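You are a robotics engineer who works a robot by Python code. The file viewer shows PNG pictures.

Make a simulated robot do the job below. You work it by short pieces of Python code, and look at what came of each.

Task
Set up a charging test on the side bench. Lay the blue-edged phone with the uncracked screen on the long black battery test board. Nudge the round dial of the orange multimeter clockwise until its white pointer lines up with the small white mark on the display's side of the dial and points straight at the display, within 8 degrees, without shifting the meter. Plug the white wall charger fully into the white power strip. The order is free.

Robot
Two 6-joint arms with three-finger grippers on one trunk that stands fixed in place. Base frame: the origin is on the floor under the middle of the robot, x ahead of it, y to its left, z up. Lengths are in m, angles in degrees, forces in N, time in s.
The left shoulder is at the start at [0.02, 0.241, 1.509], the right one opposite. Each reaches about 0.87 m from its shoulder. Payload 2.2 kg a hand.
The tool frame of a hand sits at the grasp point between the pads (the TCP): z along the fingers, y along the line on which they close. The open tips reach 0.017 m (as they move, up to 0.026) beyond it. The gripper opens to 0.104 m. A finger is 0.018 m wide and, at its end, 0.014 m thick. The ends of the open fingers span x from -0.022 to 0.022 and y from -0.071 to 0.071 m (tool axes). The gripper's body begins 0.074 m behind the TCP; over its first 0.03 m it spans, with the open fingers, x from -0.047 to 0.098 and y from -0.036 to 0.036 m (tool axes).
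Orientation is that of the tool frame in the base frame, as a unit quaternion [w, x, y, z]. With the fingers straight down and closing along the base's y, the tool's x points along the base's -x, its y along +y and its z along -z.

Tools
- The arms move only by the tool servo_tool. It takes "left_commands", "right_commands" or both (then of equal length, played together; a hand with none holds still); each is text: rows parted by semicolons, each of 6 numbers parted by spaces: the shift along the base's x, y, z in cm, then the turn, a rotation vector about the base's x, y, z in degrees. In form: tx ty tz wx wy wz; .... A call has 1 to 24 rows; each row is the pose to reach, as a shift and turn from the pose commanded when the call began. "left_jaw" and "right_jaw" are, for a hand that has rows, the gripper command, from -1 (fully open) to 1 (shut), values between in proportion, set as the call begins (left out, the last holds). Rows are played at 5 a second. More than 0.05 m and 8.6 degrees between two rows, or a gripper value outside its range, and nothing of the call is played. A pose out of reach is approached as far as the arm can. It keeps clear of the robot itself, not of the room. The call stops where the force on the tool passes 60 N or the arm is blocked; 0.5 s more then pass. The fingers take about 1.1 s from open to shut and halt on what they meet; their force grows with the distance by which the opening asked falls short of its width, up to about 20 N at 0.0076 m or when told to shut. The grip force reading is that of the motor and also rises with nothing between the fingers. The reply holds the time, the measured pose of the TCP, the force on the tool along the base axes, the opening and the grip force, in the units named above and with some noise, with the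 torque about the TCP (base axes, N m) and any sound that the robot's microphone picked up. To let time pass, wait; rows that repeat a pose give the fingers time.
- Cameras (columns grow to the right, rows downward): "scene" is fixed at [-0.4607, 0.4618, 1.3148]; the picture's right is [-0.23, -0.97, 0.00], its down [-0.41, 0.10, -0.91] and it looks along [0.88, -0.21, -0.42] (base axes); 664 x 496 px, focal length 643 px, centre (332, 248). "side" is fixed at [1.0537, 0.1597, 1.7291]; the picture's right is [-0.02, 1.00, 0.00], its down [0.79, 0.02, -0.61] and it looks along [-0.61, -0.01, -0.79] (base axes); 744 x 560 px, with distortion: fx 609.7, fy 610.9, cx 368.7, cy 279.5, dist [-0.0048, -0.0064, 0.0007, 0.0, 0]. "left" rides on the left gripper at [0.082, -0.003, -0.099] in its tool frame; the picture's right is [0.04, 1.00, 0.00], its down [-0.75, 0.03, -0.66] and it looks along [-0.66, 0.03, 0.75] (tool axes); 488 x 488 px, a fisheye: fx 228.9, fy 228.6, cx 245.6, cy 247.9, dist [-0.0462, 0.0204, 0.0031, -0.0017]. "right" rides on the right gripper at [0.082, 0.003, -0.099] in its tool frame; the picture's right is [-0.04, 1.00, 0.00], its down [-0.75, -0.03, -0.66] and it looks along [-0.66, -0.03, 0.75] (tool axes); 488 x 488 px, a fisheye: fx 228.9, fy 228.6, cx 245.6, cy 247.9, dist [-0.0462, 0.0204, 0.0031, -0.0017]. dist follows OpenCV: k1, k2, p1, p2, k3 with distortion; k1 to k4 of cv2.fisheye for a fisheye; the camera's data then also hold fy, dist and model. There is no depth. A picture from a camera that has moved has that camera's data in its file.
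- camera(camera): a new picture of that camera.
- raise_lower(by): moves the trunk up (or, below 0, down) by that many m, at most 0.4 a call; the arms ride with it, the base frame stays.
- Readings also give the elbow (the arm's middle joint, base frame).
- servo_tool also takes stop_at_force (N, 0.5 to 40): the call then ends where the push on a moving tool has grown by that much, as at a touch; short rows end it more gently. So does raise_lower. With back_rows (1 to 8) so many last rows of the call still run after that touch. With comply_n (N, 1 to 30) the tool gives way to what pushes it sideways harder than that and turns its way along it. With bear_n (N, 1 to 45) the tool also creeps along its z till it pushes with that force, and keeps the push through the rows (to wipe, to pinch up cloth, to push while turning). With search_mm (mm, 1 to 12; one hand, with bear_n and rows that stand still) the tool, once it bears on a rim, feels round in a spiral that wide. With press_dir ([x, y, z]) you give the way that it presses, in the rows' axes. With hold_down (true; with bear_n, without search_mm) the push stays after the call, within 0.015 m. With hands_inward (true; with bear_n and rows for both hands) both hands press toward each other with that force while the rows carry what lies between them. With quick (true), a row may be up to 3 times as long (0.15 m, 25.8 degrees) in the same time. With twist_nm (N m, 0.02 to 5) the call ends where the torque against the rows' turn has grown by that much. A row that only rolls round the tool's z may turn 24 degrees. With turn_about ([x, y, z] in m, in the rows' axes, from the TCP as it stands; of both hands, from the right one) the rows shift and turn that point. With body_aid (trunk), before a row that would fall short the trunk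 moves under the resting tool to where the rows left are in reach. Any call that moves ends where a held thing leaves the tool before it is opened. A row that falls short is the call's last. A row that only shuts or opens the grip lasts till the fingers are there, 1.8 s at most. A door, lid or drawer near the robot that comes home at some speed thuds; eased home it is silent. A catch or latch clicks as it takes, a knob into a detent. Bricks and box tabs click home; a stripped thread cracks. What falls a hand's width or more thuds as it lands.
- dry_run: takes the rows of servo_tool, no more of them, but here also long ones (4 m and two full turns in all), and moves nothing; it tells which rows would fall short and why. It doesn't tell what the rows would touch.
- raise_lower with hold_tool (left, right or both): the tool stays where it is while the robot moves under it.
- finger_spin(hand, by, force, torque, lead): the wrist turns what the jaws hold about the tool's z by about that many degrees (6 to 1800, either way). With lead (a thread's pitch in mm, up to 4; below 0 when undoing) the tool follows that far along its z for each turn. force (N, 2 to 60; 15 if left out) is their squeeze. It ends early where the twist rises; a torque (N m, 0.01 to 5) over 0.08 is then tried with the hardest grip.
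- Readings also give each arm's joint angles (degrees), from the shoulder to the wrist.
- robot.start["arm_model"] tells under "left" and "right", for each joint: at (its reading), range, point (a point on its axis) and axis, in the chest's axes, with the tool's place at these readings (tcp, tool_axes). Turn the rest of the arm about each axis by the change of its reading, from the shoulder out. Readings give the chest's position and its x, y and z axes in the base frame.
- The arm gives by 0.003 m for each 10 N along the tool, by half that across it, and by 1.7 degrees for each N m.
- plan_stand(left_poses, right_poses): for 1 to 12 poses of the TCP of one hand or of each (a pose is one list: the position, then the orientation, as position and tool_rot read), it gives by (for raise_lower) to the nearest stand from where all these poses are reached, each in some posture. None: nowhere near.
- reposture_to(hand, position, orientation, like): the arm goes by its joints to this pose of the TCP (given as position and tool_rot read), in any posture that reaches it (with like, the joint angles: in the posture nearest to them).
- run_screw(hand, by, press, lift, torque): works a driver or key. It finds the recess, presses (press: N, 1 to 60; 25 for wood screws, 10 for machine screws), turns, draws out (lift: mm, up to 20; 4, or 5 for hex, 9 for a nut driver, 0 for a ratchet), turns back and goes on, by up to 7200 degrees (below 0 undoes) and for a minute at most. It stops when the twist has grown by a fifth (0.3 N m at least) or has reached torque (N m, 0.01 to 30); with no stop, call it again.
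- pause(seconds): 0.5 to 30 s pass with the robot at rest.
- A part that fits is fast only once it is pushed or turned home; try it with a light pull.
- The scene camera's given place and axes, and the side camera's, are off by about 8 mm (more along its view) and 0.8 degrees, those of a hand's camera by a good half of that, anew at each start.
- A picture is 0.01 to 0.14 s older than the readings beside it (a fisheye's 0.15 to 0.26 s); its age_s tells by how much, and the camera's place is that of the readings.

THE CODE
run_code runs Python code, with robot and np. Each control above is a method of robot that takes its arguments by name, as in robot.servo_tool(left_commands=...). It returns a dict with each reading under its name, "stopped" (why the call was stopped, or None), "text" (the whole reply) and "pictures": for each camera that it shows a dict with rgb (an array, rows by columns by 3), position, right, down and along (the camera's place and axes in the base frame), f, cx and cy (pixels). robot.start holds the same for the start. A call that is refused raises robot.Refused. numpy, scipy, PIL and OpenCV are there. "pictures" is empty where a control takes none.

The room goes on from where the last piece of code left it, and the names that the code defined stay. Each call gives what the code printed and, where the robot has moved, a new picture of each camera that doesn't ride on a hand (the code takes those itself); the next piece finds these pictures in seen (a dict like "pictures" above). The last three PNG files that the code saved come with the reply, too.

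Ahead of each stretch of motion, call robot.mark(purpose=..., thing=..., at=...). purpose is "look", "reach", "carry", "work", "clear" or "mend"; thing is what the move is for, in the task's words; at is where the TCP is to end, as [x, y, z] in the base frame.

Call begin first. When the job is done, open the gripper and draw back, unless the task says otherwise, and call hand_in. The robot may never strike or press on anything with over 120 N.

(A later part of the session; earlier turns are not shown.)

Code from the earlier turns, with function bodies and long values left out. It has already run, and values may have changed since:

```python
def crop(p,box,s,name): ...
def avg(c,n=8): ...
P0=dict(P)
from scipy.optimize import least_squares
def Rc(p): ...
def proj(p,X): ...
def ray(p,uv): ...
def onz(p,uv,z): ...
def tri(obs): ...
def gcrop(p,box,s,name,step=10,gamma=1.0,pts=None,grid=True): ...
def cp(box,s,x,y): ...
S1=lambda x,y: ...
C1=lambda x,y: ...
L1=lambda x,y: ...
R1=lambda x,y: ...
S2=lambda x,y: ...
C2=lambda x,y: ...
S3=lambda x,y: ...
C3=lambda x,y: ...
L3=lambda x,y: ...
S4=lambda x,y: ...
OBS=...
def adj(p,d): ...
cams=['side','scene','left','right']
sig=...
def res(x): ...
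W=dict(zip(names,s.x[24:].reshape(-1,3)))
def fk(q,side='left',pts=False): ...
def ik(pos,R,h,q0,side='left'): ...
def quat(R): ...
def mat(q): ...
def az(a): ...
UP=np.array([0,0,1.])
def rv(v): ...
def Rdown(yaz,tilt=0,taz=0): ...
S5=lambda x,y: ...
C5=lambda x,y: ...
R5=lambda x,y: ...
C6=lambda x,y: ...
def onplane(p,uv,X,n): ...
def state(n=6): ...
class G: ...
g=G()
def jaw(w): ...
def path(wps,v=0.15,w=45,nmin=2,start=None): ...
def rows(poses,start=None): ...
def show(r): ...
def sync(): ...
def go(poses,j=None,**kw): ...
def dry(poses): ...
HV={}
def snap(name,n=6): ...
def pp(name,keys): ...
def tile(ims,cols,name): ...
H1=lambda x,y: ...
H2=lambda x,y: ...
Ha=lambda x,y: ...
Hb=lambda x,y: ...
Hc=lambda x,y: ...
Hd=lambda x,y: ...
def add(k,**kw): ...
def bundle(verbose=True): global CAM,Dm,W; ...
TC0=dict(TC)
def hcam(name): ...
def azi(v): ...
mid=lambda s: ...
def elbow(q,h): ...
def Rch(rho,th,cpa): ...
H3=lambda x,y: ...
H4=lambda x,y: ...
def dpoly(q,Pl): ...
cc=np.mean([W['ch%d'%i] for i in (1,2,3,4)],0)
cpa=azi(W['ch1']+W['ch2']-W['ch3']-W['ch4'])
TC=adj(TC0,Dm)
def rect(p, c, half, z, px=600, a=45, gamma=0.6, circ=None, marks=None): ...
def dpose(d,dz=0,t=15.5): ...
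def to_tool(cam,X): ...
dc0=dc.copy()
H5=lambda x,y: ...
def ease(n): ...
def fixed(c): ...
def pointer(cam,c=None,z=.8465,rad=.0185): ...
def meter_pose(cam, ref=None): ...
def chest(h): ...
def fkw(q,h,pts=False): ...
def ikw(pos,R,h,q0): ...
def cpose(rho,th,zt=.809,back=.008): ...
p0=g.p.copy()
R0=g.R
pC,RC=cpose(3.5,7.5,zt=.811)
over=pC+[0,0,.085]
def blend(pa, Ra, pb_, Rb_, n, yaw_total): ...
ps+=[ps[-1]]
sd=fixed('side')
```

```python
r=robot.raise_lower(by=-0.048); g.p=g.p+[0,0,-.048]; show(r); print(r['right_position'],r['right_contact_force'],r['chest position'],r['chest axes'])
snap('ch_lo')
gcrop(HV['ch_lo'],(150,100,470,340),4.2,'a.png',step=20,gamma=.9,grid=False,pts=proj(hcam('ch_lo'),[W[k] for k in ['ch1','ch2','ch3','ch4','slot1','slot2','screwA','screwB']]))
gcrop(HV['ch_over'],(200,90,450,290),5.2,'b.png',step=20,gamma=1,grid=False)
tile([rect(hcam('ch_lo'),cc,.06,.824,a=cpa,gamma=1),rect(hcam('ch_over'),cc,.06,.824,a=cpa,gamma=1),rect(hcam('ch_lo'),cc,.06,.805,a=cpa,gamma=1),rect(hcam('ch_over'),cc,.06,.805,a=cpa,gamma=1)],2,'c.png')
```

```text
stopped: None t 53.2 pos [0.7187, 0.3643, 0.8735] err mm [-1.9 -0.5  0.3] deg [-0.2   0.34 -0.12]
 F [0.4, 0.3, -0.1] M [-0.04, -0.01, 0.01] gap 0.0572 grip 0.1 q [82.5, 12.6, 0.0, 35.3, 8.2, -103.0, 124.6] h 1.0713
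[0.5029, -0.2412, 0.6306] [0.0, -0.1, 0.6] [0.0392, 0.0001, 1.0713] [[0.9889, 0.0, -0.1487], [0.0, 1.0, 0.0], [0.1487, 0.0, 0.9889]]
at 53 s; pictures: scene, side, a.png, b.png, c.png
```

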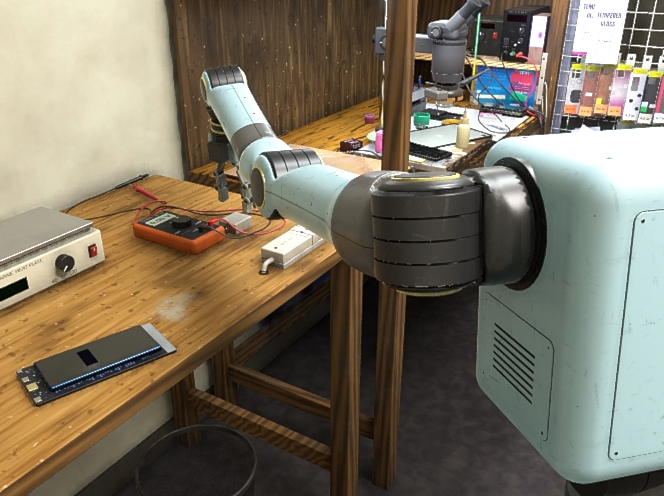

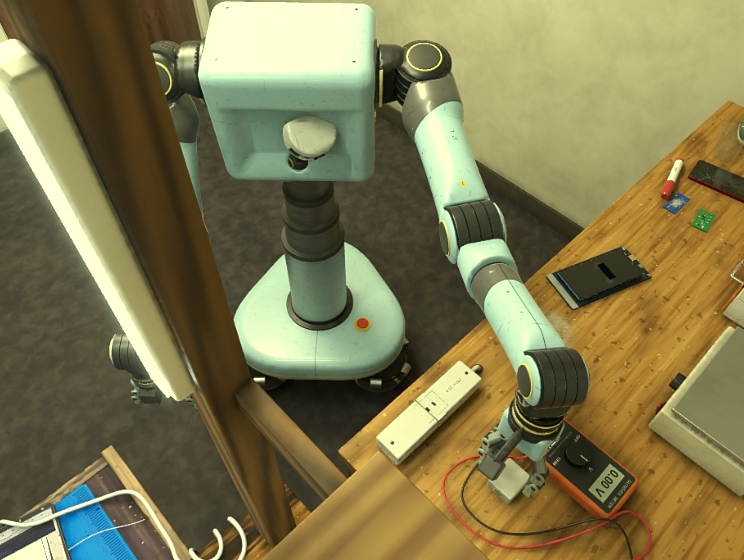

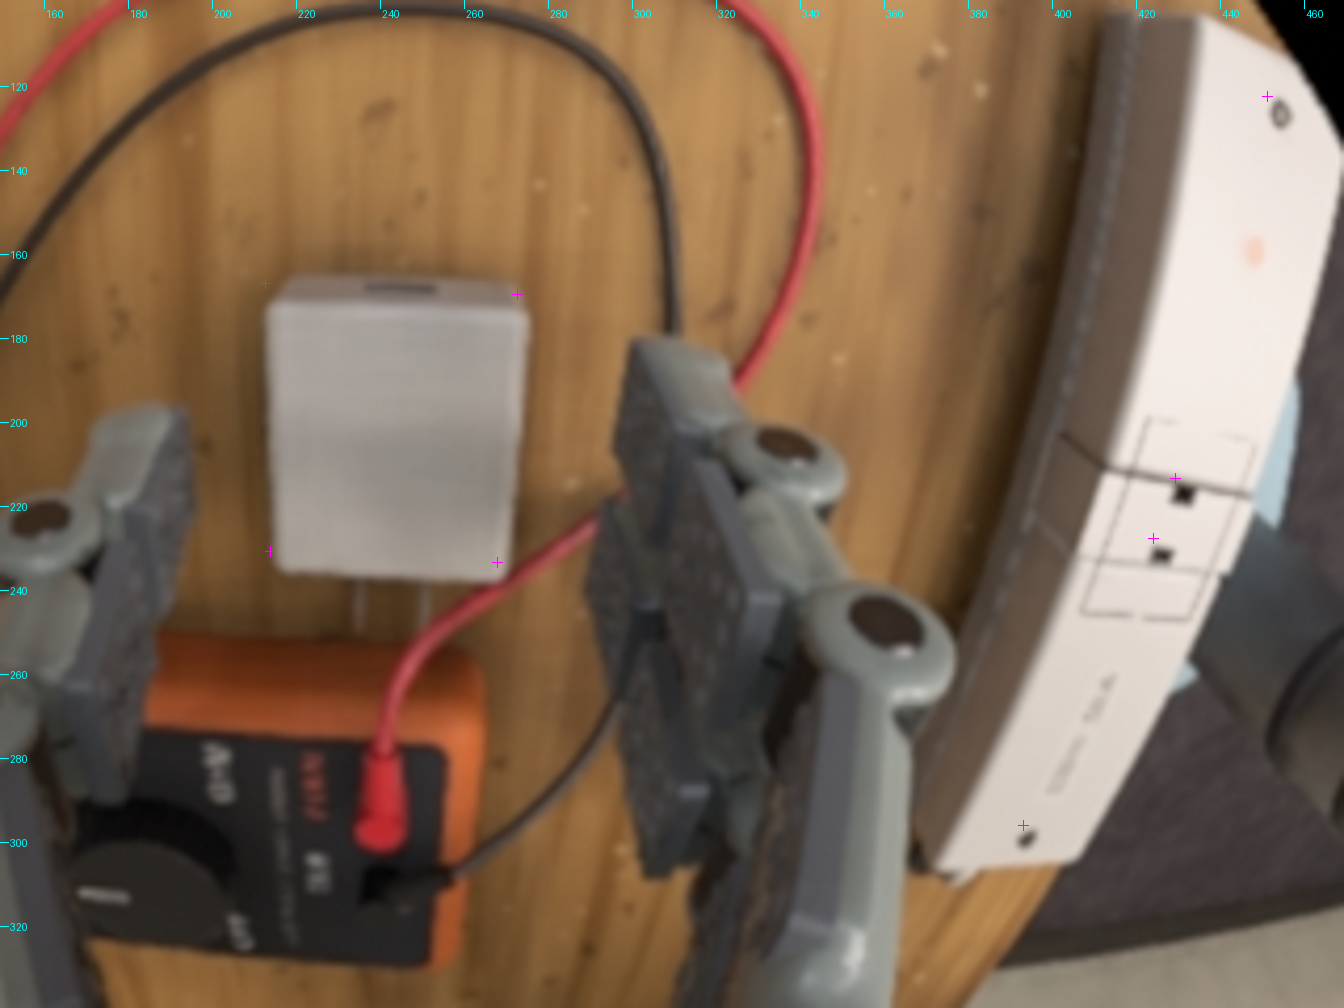

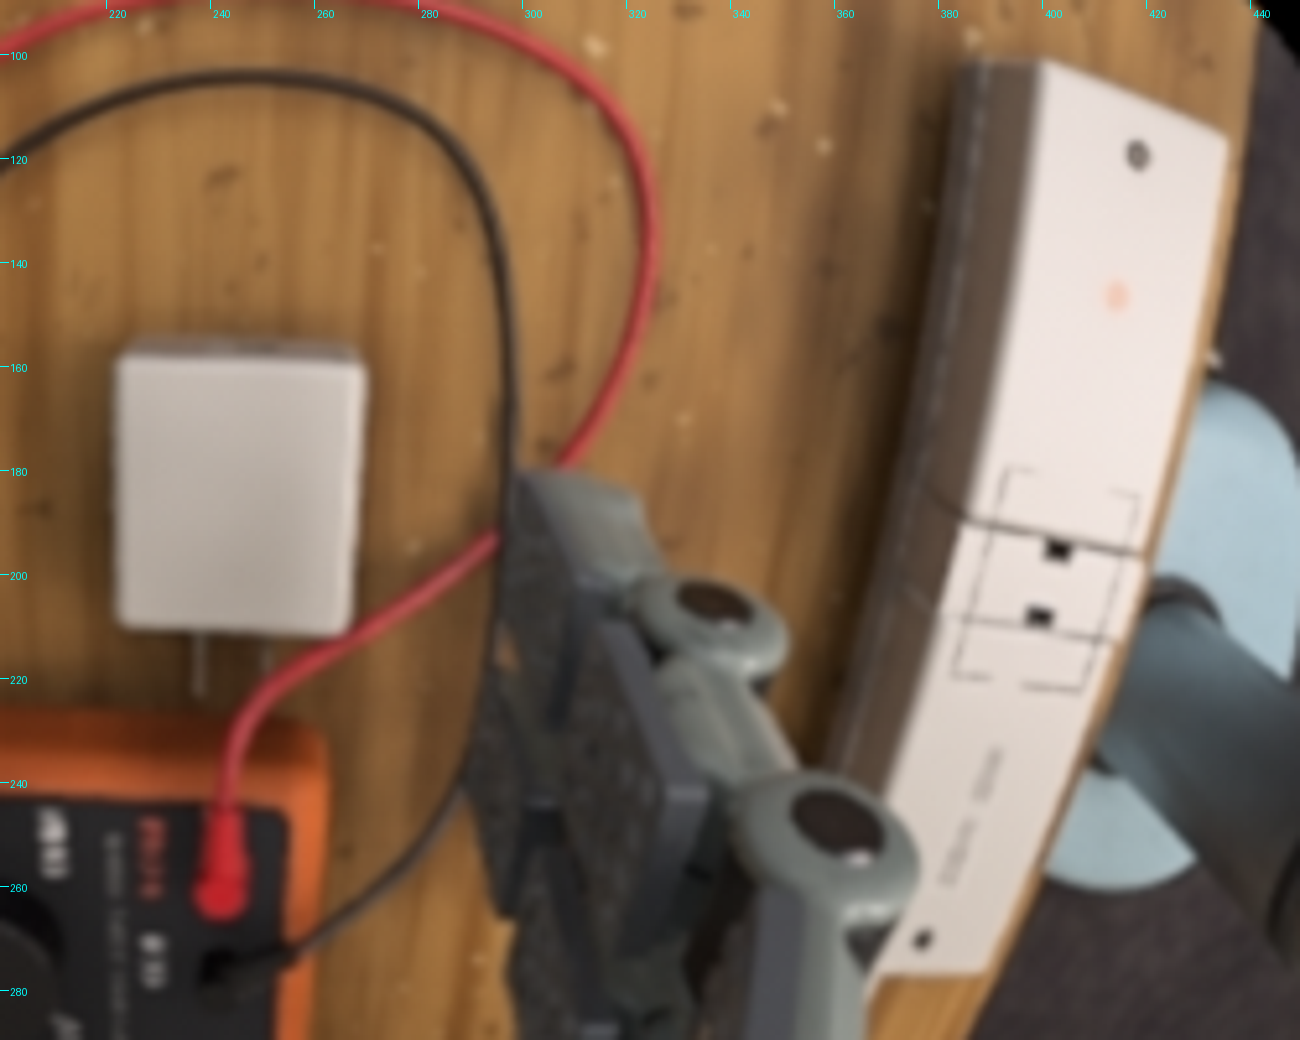

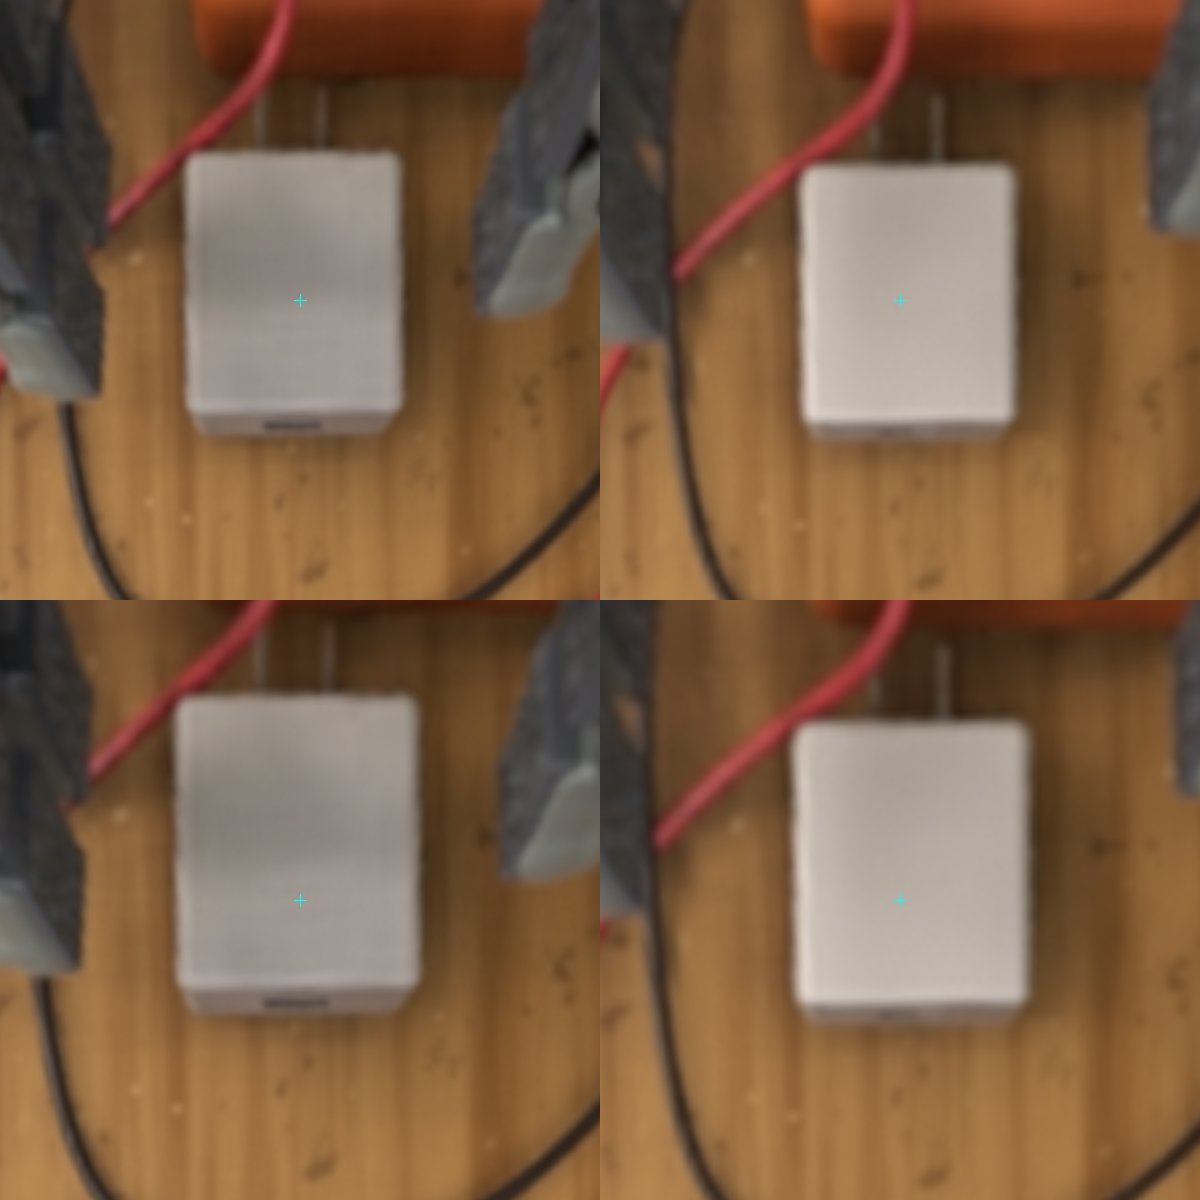

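```python
H6=lambda x,y:cp((150,100),4.2,x,y); H7=lambda x,y:cp((200,90),5.2,x,y); H8=lambda x,y:cp((0,0),2.7,x,y)
add('screwA',ch_lo=H6(1026,838),ch_over=H7(923,940)); add('screwB',ch_lo=H6(1281,113),ch_over=H7(1137,155))
add('slot1',ch_lo=H6(1161,555),ch_over=H7(1039,616)); add('slot2',ch_lo=H6(1184,495),ch_over=H7(1058,550))
add('ch1',ch_lo=H6(508,583),ch_over=H7(352,636),dial_lo=H8(387,201)); add('ch2',ch_lo=H6(276,573),ch_over=H7(116,629),dial_lo=H8(391,361))
add('ch3',ch_lo=H6(266,301),ch_over=H7(115,354),dial_lo=H8(224,367)); add('ch4',ch_lo=H6(529,311),ch_over=H7(367,363),dial_lo=H8(197,227))
add('st3',ch_lo=H6(1199,14),ch_over=H7(1042,59)); add('st1',ch_lo=H6(1080,860),ch_over=H7(988,973)); add('st4',ch_over=H7(1230,135))
add('OHM',dial_lo=H8(561,433),dial_at=H5(357,428)); add('OFF',dial_lo=H8(779,465))
add('d1',dial_lo=H8(729,611),dial_at=H5(700,764)); add('d2',dial_lo=H8(707,659),dial_at=H5(664,851)); add('d4',dial_lo=H8(539,590))
import inspect
src=open('/dev/null').read()
def bundle(verbose=True):
    global W,CAM,Dm,TC
    names=[k for k in OBS if len(OBS[k])>=2]
    hv=[v for v in HV if any(v in OBS[k] for k in names)]
    base={**{c:P0[c] for c in ['side','scene','right']},**{v:HV[v] for v in hv}}
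    X0=np.array([W[k] if k in W else tri([(base[c],uv) for c,uv in OBS[k].items()])[0] for k in names])
    by={c:([i for i,k in enumerate(names) if c in OBS[k]],np.array([OBS[k][c] for k in names if c in OBS[k]])) for c in base}
    nc=4+len(hv); sv=np.array([.0011]*3+[np.radians(.12)]*3)
    def cams_(x):
        Dd=x[:6*nc].reshape(nc,6); Q={c:adj(P0[c],Dd[i]) for i,c in enumerate(cams) if c!='left'}
        for i,v in enumerate(hv): Q[v]=adj(HV[v],Dd[2]+Dd[4+i])
        return Dd,Q
    def res(x):
        Dd,Q=cams_(x); X=x[6*nc:].reshape(-1,3)
        r=[Dd[i]/sig[c] for i,c in enumerate(cams)]+[(Dd[4:]/sv).ravel()]
        for c,(ix,uv) in by.items(): r.append(((proj(Q[c],X[ix])-uv)/.35).ravel())
        return np.concatenate(r)
    s=least_squares(res,np.r_[np.zeros(6*nc),X0.ravel()],loss='soft_l1',f_scale=1.5,x_scale=0.01)
    Dd,CAM=cams_(s.x); Dm=Dd[2]; W=dict(zip(names,s.x[6*nc:].reshape(-1,3))); TC=adj(TC0,Dm)
    print('rms',np.sqrt(np.mean(s.fun**2)),'TC',TC['position'])
    for n,d in zip(cams+hv,Dd): print(n,(d[:3]*1000).round(1),np.degrees(d[3:]).round(2))
bundle()
for k in ['screwA','screwB','slot1','slot2','ch1','ch2','ch3','ch4','sp1','sp5','dial']: print(k,W[k])
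cc=np.mean([W['ch%d'%i] for i in (1,2,3,4)],0); cpa2=azi(W['ch1']+W['ch2']-W['ch3']-W['ch4']); print(cc,cpa2,azi(W['screwA']-W['screwB']),np.linalg.norm(W['slot1']-W['slot2']),azi(W['slot1']-W['slot2']))
def toolpose(cam):
    R=Rc(cam).T@Rc(TC); return cam['position']-R@TC['position'],R
for v in ['ch_over','ch_lo']: print(v,toolpose(CAM[v])[0],HV[v]['tp'])
print(g.p)
# prongs
for a,b,c in [(H6(358,632),H7(199,697),H8(468,296)),(H6(360,580),H7(200,634),None)]:
    if c is not None:
        X,e=tri([(CAM['ch_over'],b),(CAM['dial_lo'],c),(CAM['dial_pre'],H3(517,398))]); print('prong tip top',(X-cc)@az(cpa2),(X-cc)@az(cpa2-90),X[2],e)
X,e=tri([(CAM['dial_lo'],H8(469,247)),(CAM['dial_pre'],H3(512,331)),(CAM['dial_at'],H5(162,45))]); print('prong tip top',(X-cc)@az(cpa2),(X-cc)@az(cpa2-90),X[2],e)
```

```text
rms 0.6852516980041821 TC [ 0.0714 -0.0021 -0.0936]
side [ 0.4 -3.6  1.6] [-0.06  0.36 -0.04]
scene [ 6.3 -3.4  5.6] [-0.66 -0.14 -0.04]
left [ 0.8  4.3 11.3] [0.15 0.25 0.24]
right [-0.8  1.3 -0.1] [-0.63 -0.2  -0.17]
start [ 0.2 -0.4 -0.3] [-0.06  0.06 -0.01]
ph_hi [-0.4 -0.2  0.5] [ 0.03  0.09 -0.06]
ph_lo [-0.1  0.9  1.3] [ 0.01 -0.02  0.01]
ph_at [ 0.9  0.5 -0.5] [-0.   -0.01  0.01]
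bd_hi [ 0.7 -0.  -0.6] [ 0.01 -0.01  0.03]
bd_at [-0.6  0.5  0.8] [-0.02 -0.01 -0.01]
dial_pre [-1.1 -0.2 -0.5] [-0.02 -0.08  0.05]
dial_pre2 [ 1.   0.5 -1.7] [-0.   -0.03  0.05]
dial_lo [-0.6  0.3 -0.4] [ 0.03  0.1  -0.26]
dial_at [ 0.3  0.4 -0.4] [-0.02  0.    0.01]
ch_over [ 1.1 -0.4  1.1] [0.01 0.04 0.06]
ch_lo [-1.3 -2.7  1.4] [ 0.03 -0.09  0.05]
screwA [0.5458 0.3166 0.8332]
screwB [0.6699 0.1926 0.8333]
slot1 [0.6028 0.2594 0.8327]
slot2 [0.6131 0.2495 0.8331]
ch1 [0.6849 0.373  0.8229]
ch2 [0.715  0.4026 0.8233]
ch3 [0.751  0.3661 0.8238]
ch4 [0.7212 0.3371 0.8233]
sp1 [0.6079 0.181  0.801 ]
sp5 [0.4236 0.4107 0.801 ]
dial [0.6856 0.4732 0.8451]
[0.718  0.3697 0.8233] 134.95903907966593 135.01915123781518 0.014304283980887122 135.81581417951216
ch_over [0.7193 0.3642 0.9195] [0.7204 0.364  0.921 ]
ch_lo [0.7199 0.3646 0.8711] [0.7187 0.3643 0.8735]
[0.7206 0.3648 0.8732]
prong tip top 0.04324766328856928 0.006262494922330519 0.8154514743295271 [0.0004 0.0003 0.0002]
prong tip top 0.04305835581456421 -0.006588469143932481 0.8151538454832802 [0.0004 0.0003 0.0002]
at 53 s; pictures: none, as the robot has not moved
```

```python
cpa=135.0
pC,RC=cpose(3.5,7.5,zt=.809,back=.009); pC=pC+[.0007,.0003,0]; print(pC)
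ps=path([(pC+[0,0,.012],RC),(pC,RC)],v=.035)+[(pC,RC)]
dry(ps)
robot.mark(purpose='reach',thing='white wall charger',at=pC.tolist())
r=go(ps,jaw(.052))
snap('ch_at')
gcrop(HV['ch_at'],(130,130,380,350),5,'a.png',step=20,gamma=.8,grid=False,pts=proj(hcam('ch_at'),[W[k] for k in ['ch1','ch2','ch3','ch4']]))
gcrop(avg('scene'),(195,170,295,250),11,'b.png',gamma=.8,grid=False)
gcrop(avg('side'),(460,420,570,520),9,'c.png',gamma=.8,grid=False)
```

```text
[0.7217 0.3649 0.8342]
every row is in reach
stopped: None t 54.8 pos [0.7203, 0.3653, 0.8328] err mm [-1.4  0.4 -1.4] deg [-0.19  0.46 -0.06]
 F [-0.6, 0.2, 0.2] M [0.03, -0.04, -0.01] gap 0.0519 grip 0.1 q [79.8, 12.5, 0.0, 33.6, 8.6, -98.7, 124.8] h 1.0711
  > left joints allow a turn about the tool's z of: [290.0, -40.0]
at 55 s; pictures: scene, side, a.png, b.png, c.png
```

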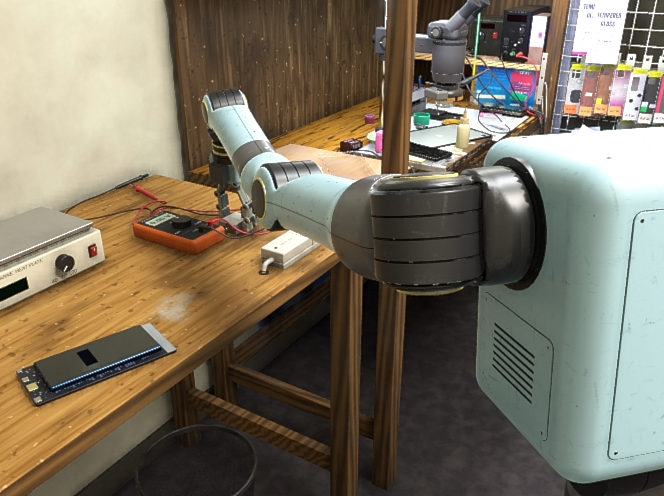

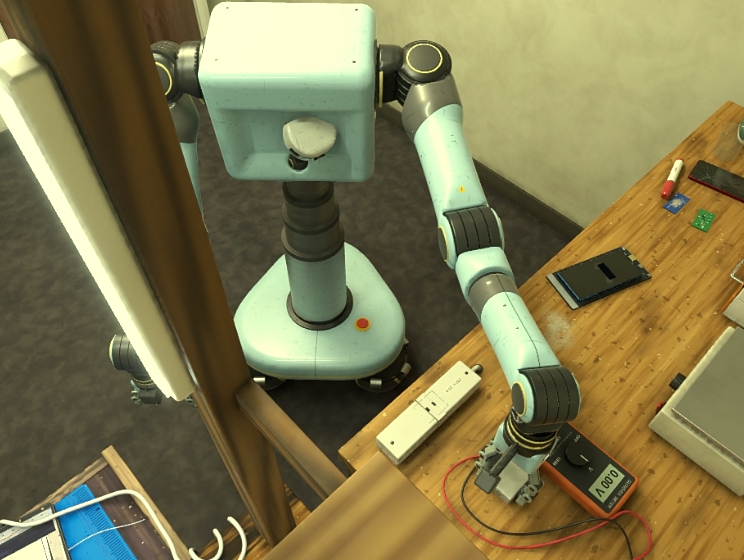

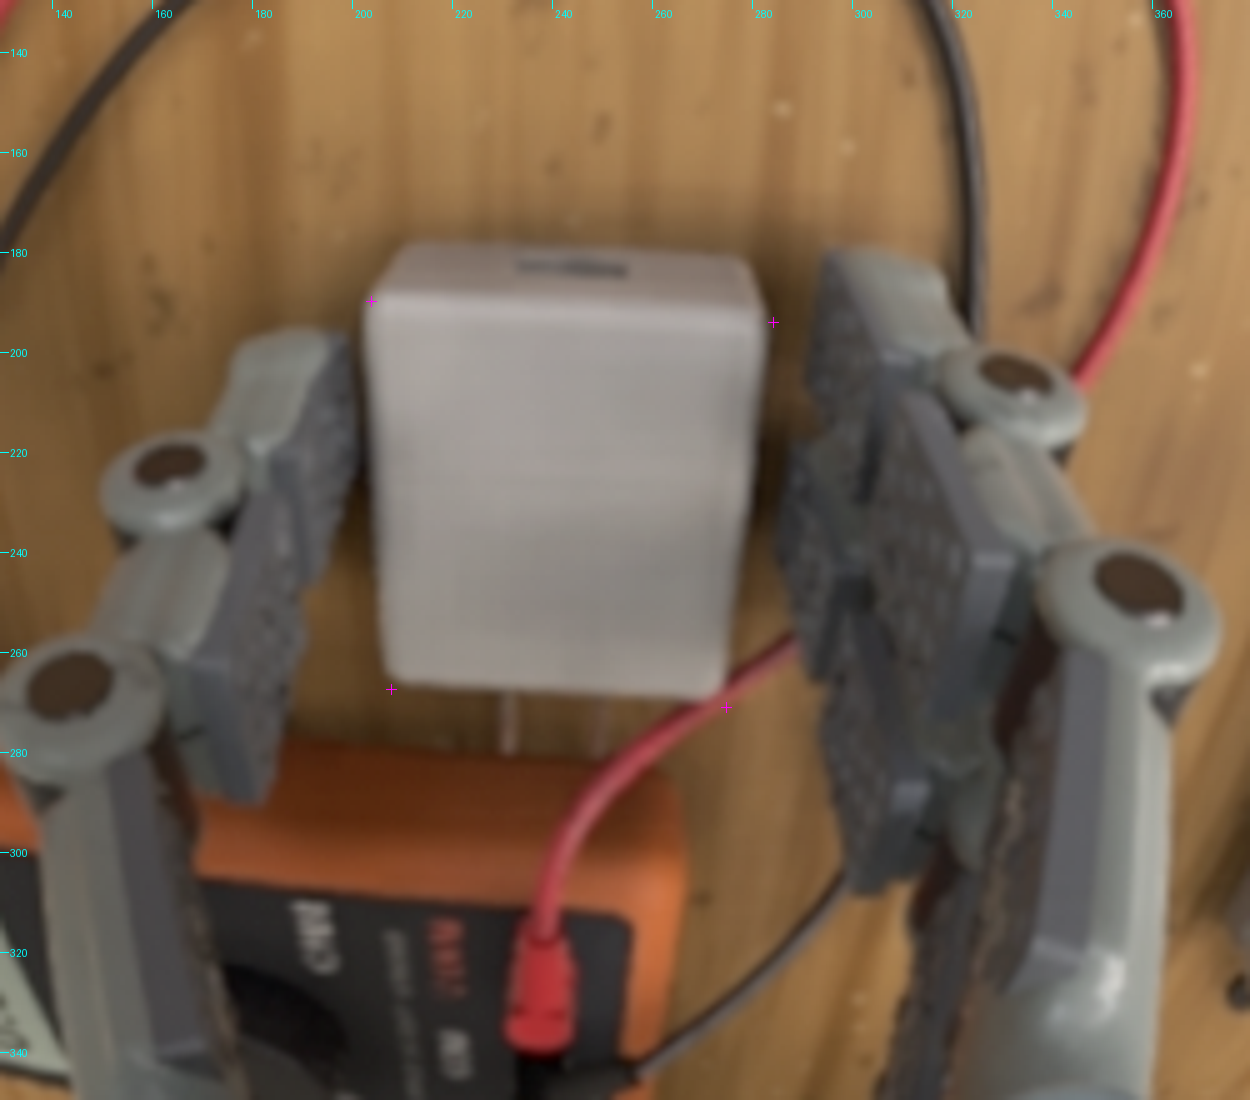

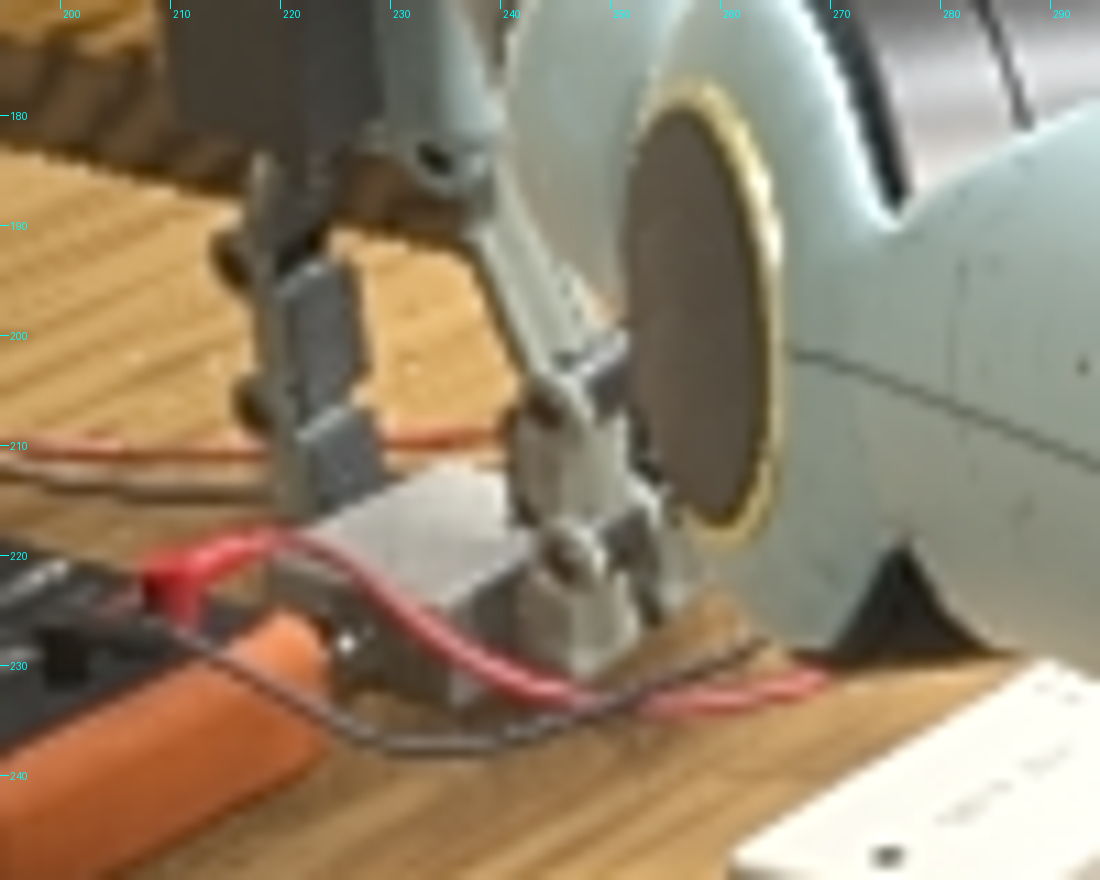

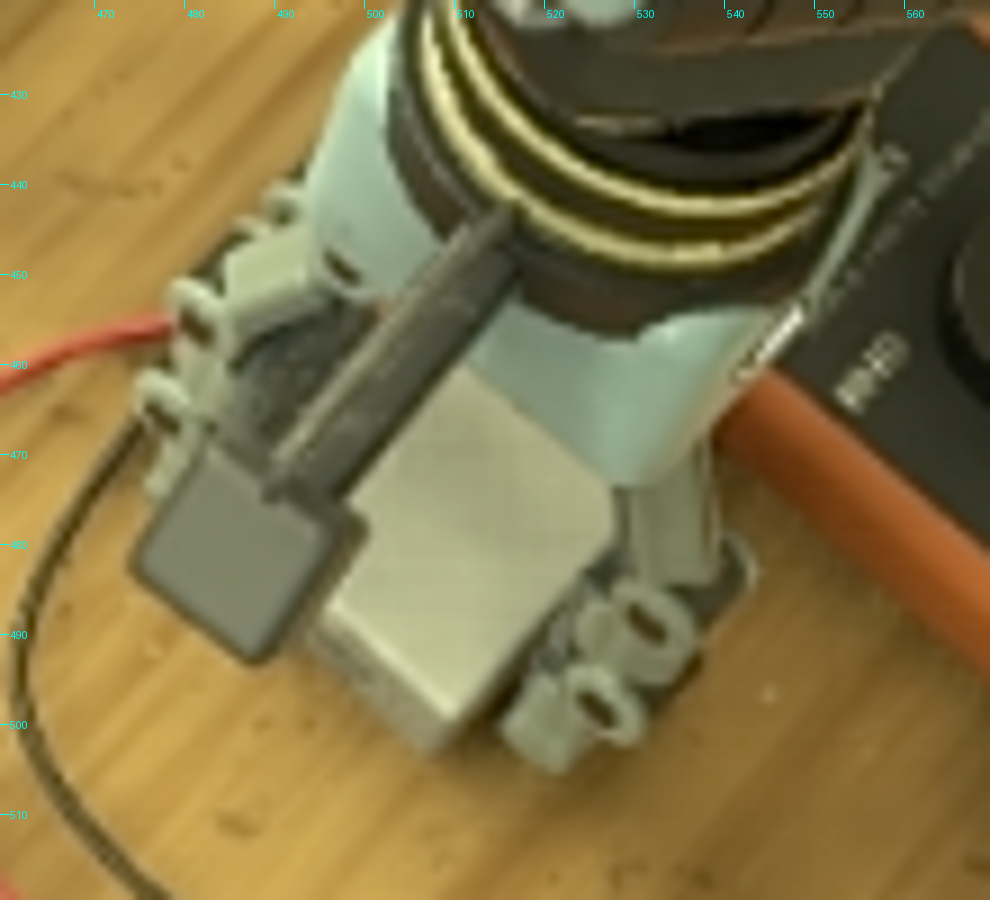

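```python
cam=hcam('ch_at')
uv=np.array([H5(*a) for a in [(724,701),(383,682),(364,292),(767,312)]]); Xw=np.array([W['ch%d'%i] for i in (1,2,3,4)])
s=least_squares(lambda t:(proj(cam,Xw+t)-uv).ravel(),[0,0,0],x_scale=.001); print(s.x*1000,s.fun)
print('top centre in tool',to_tool(cam,cc+s.x)*1000,'axis centre',to_tool(cam,cc+s.x-[0,0,.011])*1000)
tp_,tR_=toolpose(cam); tip=tp_+tR_[:,2]*.0255-s.x; print('tip centre p,n,z',(tip-cc)@az(135),(tip-cc)@az(45),tip[2])
r=go([(pC,RC)]*3,jaw(.026))
snap('ch_grip')
gcrop(HV['ch_grip'],(130,130,380,350),5,'a.png',step=20,gamma=.8,grid=False)
gcrop(avg('scene'),(195,170,295,250),11,'b.png',gamma=.8,grid=False)
```

```text
[ 16.1814 -13.2203 -14.0584] [-0.7755  1.3054  0.6234  1.6562  2.3134 -1.0491 -2.1145 -1.6051]
top centre in tool [12.2318 -1.7194 25.0971] axis centre [10.8393 -1.1568 35.9941]
tip centre p,n,z 0.012083314143985826 -0.0016078497736966377 0.8212780274853323
stopped: None t 55.8 pos [0.7207, 0.3649, 0.8331] err mm [-1.   0.  -1.1] deg [-0.19  0.46 -0.06]
 F [0.6, 0.7, 1.9] M [-0.04, -0.01, 0.0] gap 0.0432 grip 19.8 q [79.7, 12.5, 0.0, 33.8, 8.6, -98.8, 124.9] h 1.0712
  > left joints allow a turn about the tool's z of: [290.0, -40.0]
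at 56 s; pictures: scene, side, a.png, b.png
```

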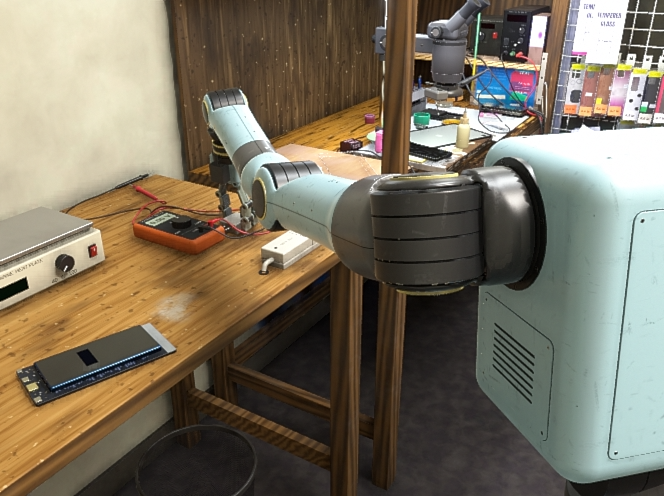

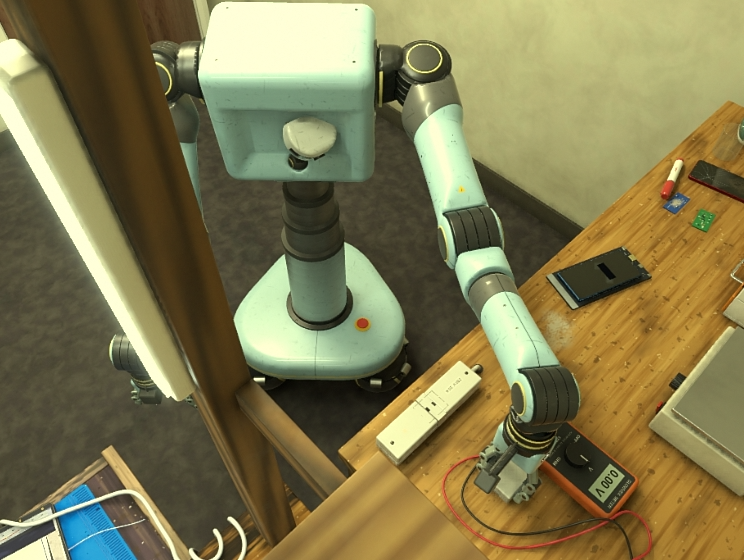

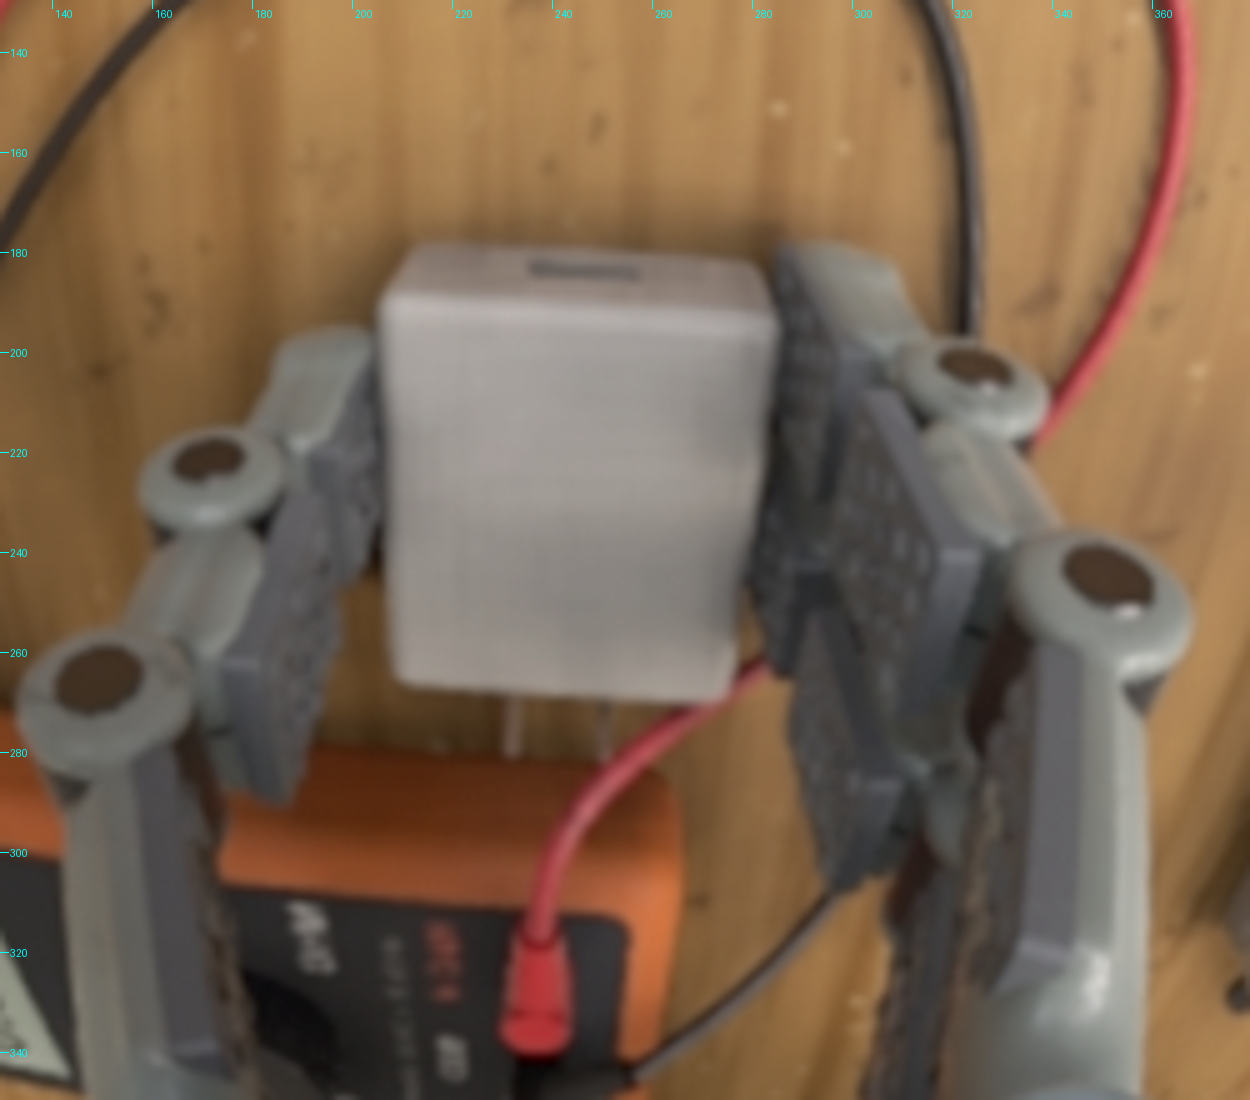

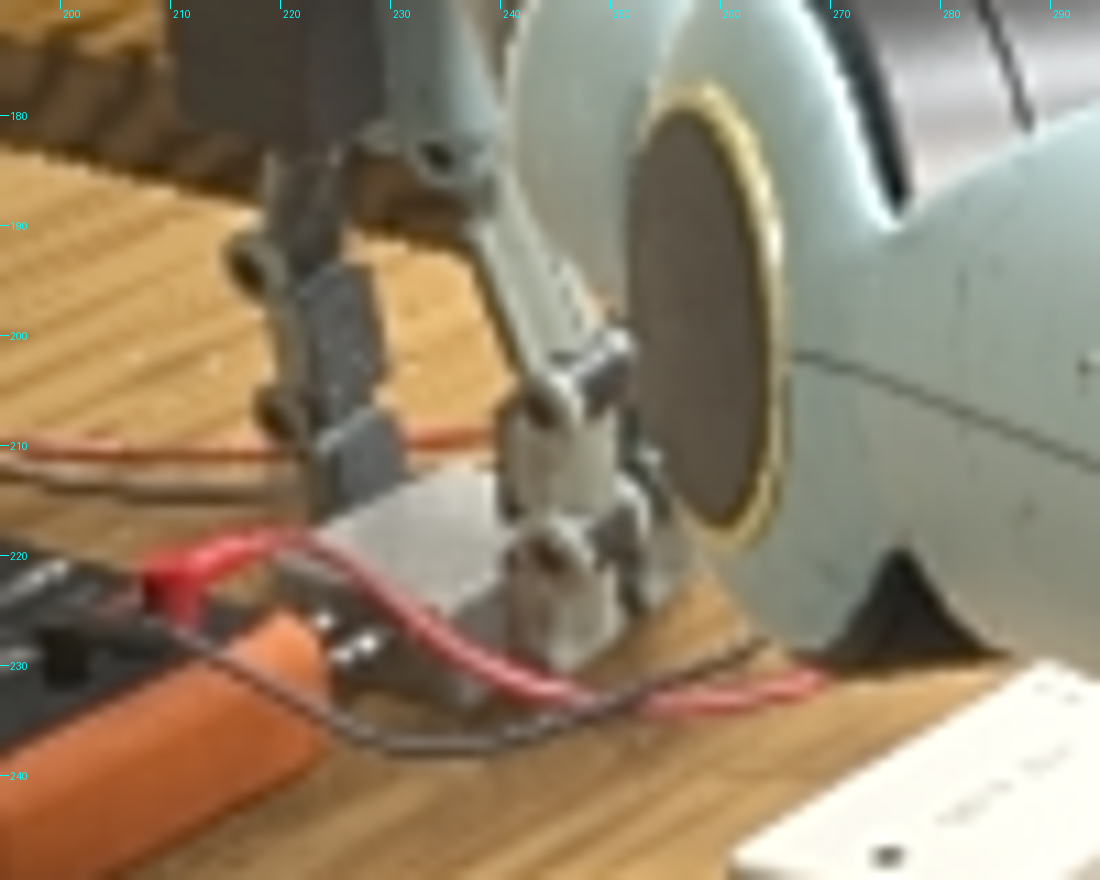

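```python
cam=hcam('ch_grip'); tpa=[toolpose(hcam(v))[0] for v in ['ch_at','ch_grip']]+[HV[v]['tp'] for v in ['ch_at','ch_grip']]; print(np.array(tpa))
tp_=np.mean(tpa,0); tR_=toolpose(cam)[1]
def cam_from_tool(p,R,rgb):
    q=dict(TC); q['position']=p+R@TC['position']; q['right'],q['down'],q['along']=Rc(TC)@R.T; q['rgb']=rgb; return q
cg=cam_from_tool(tp_,tR_,cam['rgb'])
pt=[onz(cg,H5(*a),.8153) for a in [(511,760),(604,764)]]; print('prong tips',[((x-cc)@az(135),(x-cc)@az(45)) for x in pt])
co=[onz(cg,H5(*a),.8225) for a in [(734,705),(391,685),(379,295),(779,315)]]; print('corners',[np.round([(x-cc)@az(135)*1000,(x-cc)@az(45)*1000],1) for x in co],azi(co[0]+co[1]-co[2]-co[3]),azi(co[1]+co[2]-co[0]-co[3]))
yaw=azi(co[0]+co[1]-co[2]-co[3])*.5+.5*(azi(co[1]+co[2]-co[0]-co[3])+90)
Ro=np.stack([az(yaw),-az(yaw-90),UP],1); tipw=np.mean(pt,0); tipw[2]=.8121
Rto=tR_.T@Ro; tipT=tR_.T@(tipw-tp_); print(Rto,tipT)
sl=(W['slot1']+W['slot2'])/2; print(sl)
Rt=np.stack([-UP,az(-45),-az(45)],1); Ri=Rt@Rto.T; pI=sl-Ri@tipT   # prong tips at the strip's top
print(Ri,pI)
for h in [1.13,1.16,1.19,1.22]:
  for dz in [-.018,.03,.08]:
    q,e=ikw(pI+[0,0,dz],Ri,h,[21,-20,0,65,55,64,100]); print(h,dz,q.round(),round(e,1),fkw(q,h,True)[2][[3,5]].round(3).tolist())
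h=1.19
pL,RL=cpose(3.5,13,zt=.809+.02+.119,back=.030)
qa,e=ikw(pL,RL,h,g.q); print(qa,e)
qb,e=ikw(pI+[0,0,.05],Ri,h,[21,-20,0,65,55,64,100])
for s_ in np.linspace(0,1,11):
    q=qa+(qb-qa)*s_; T,A,J=fkw(q,h,True); print(q.round(),'tcp',T.round(3),'prong',(T+A@tipT).round(3),'cam',(T+A@[.098,0,-.1]).round(3),'wrist',J[5].round(3))
```

```text
[[0.7213 0.3653 0.8325]
 [0.72   0.3643 0.8324]
 [0.7203 0.3653 0.8328]
 [0.7207 0.3649 0.8331]]
prong tips [(np.float64(0.010747456752007457), np.float64(0.005968947111188107)), (np.float64(0.01064007115754265), np.float64(-0.005506906701949955))]
corners [array([ -2.6, -19.7]), array([-3., 19.]), array([-47.2,  19. ]), array([-46.8, -20.2])] 134.62393461950762 44.36606945154902
[[-0.992  -0.0008  0.1263]
 [-0.0073  0.9987 -0.0509]
 [-0.1261 -0.0514 -0.9907]] [-0.0184 -0.0007  0.0185]
[0.608  0.2545 0.8329]
[[-0.0899  0.7421  0.6642]
 [-0.0887 -0.6702  0.7368]
 [ 0.992   0.0073  0.1261]] [0.5946 0.2387 0.8488]
1.13 -0.018 [ 17. -22.   0.  80.  61.  52.  94.] 0.0 [[0.137, 0.114, 0.821], [0.454, 0.082, 0.804]]
1.13 0.03 [ 17. -23.   0.  87.  64.  48.  86.] 7.1 [[0.138, 0.107, 0.825], [0.455, 0.089, 0.846]]
1.13 0.08 [ 19. -23.   0.  93.  68.  44.  78.] 19.9 [[0.146, 0.107, 0.827], [0.458, 0.102, 0.886]]
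1.16 -0.018 [ 17. -20.   0.  73.  59.  55. 100.] 0.0 [[0.142, 0.124, 0.851], [0.454, 0.082, 0.804]]
1.16 0.03 [ 17. -22.   0.  82.  63.  51.  90.] 0.0 [[0.137, 0.111, 0.855], [0.454, 0.082, 0.852]]
1.16 0.08 [ 18. -23.   0.  89.  66.  47.  83.] 10.1 [[0.14, 0.107, 0.858], [0.456, 0.092, 0.894]]
1.19 -0.018 [ 19. -18.   0.  64.  58.  58. 106.] 0.0 [[0.15, 0.134, 0.883], [0.454, 0.082, 0.804]]
1.19 0.03 [ 17. -20.   0.  75.  61.  54.  96.] 0.0 [[0.139, 0.121, 0.884], [0.454, 0.082, 0.852]]
1.19 0.08 [ 17. -23.   0.  84.  64.  50.  87.] 0.0 [[0.137, 0.108, 0.888], [0.454, 0.082, 0.902]]
1.22 -0.018 [ 21. -17.   0.  54.  56.  62. 113.] 0.0 [[0.162, 0.143, 0.918], [0.454, 0.082, 0.804]]
1.22 0.03 [ 18. -19.   0.  67.  59.  57. 103.] 0.0 [[0.145, 0.131, 0.915], [0.454, 0.082, 0.852]]
1.22 0.08 [ 16. -21.   0.  77.  62.  52.  93.] 0.0 [[0.138, 0.118, 0.917], [0.454, 0.082, 0.902]]
[ 87.2025  11.656    0.      10.5633  10.168  -83.2072 123.0379] 4.979777352900809
[ 87.  12.   0.  11.  10. -83. 123.] tcp [0.731 0.351 0.973] prong [0.723 0.362 0.951] cam [0.775 0.294 1.093] wrist [0.684 0.375 1.178]
[ 80.   8.   0.  17.  15. -70. 120.] tcp [0.781 0.303 0.947] prong [0.779 0.314 0.924] cam [0.79  0.247 1.075] wrist [0.687 0.336 1.135]
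[ 73.   5.   0.  24.  21. -56. 117.] tcp [0.817 0.252 0.933] prong [0.821 0.261 0.909] cam [0.793 0.202 1.062] wrist [0.683 0.298 1.091]
[ 66.   2.   0.  31.  26. -43. 114.] tcp [0.837 0.204 0.929] prong [0.847 0.212 0.907] cam [0.783 0.162 1.051] wrist [0.671 0.26  1.049]
[ 59.  -2.   0.  38.  31. -29. 111.] tcp [0.842 0.166 0.933] prong [0.857 0.173 0.913] cam [0.764 0.131 1.044] wrist [0.653 0.224 1.009]
[ 52.  -5.   0.  45.  36. -16. 108.] tcp [0.832 0.142 0.941] prong [0.85  0.149 0.924] cam [0.736 0.111 1.038] wrist [0.628 0.191 0.974]
[ 45.  -8.   0.  51.  41.  -2. 105.] tcp [0.81  0.136 0.949] prong [0.829 0.143 0.934] cam [0.702 0.103 1.033] wrist [0.599 0.161 0.943]
[ 38. -11.   0.  58.  47.  11. 102.] tcp [0.774 0.148 0.952] prong [0.795 0.156 0.939] cam [0.663 0.105 1.026] wrist [0.566 0.134 0.917]
[ 31. -15.   0.  65.  52.  25.  99.] tcp [0.727 0.173 0.945] prong [0.747 0.184 0.932] cam [0.619 0.117 1.015] wrist [0.53  0.112 0.897]
[ 24. -18.   0.  72.  57.  38.  96.] tcp [0.667 0.205 0.927] prong [0.685 0.219 0.913] cam [0.572 0.135 1.001] wrist [0.492 0.095 0.882]
[ 17. -21.   0.  79.  62.  52.  93.] tcp [0.595 0.239 0.899] prong [0.608 0.254 0.883] cam [0.519 0.156 0.983] wrist [0.454 0.082 0.872]
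at 56 s; pictures: none, as the robot has not moved
```

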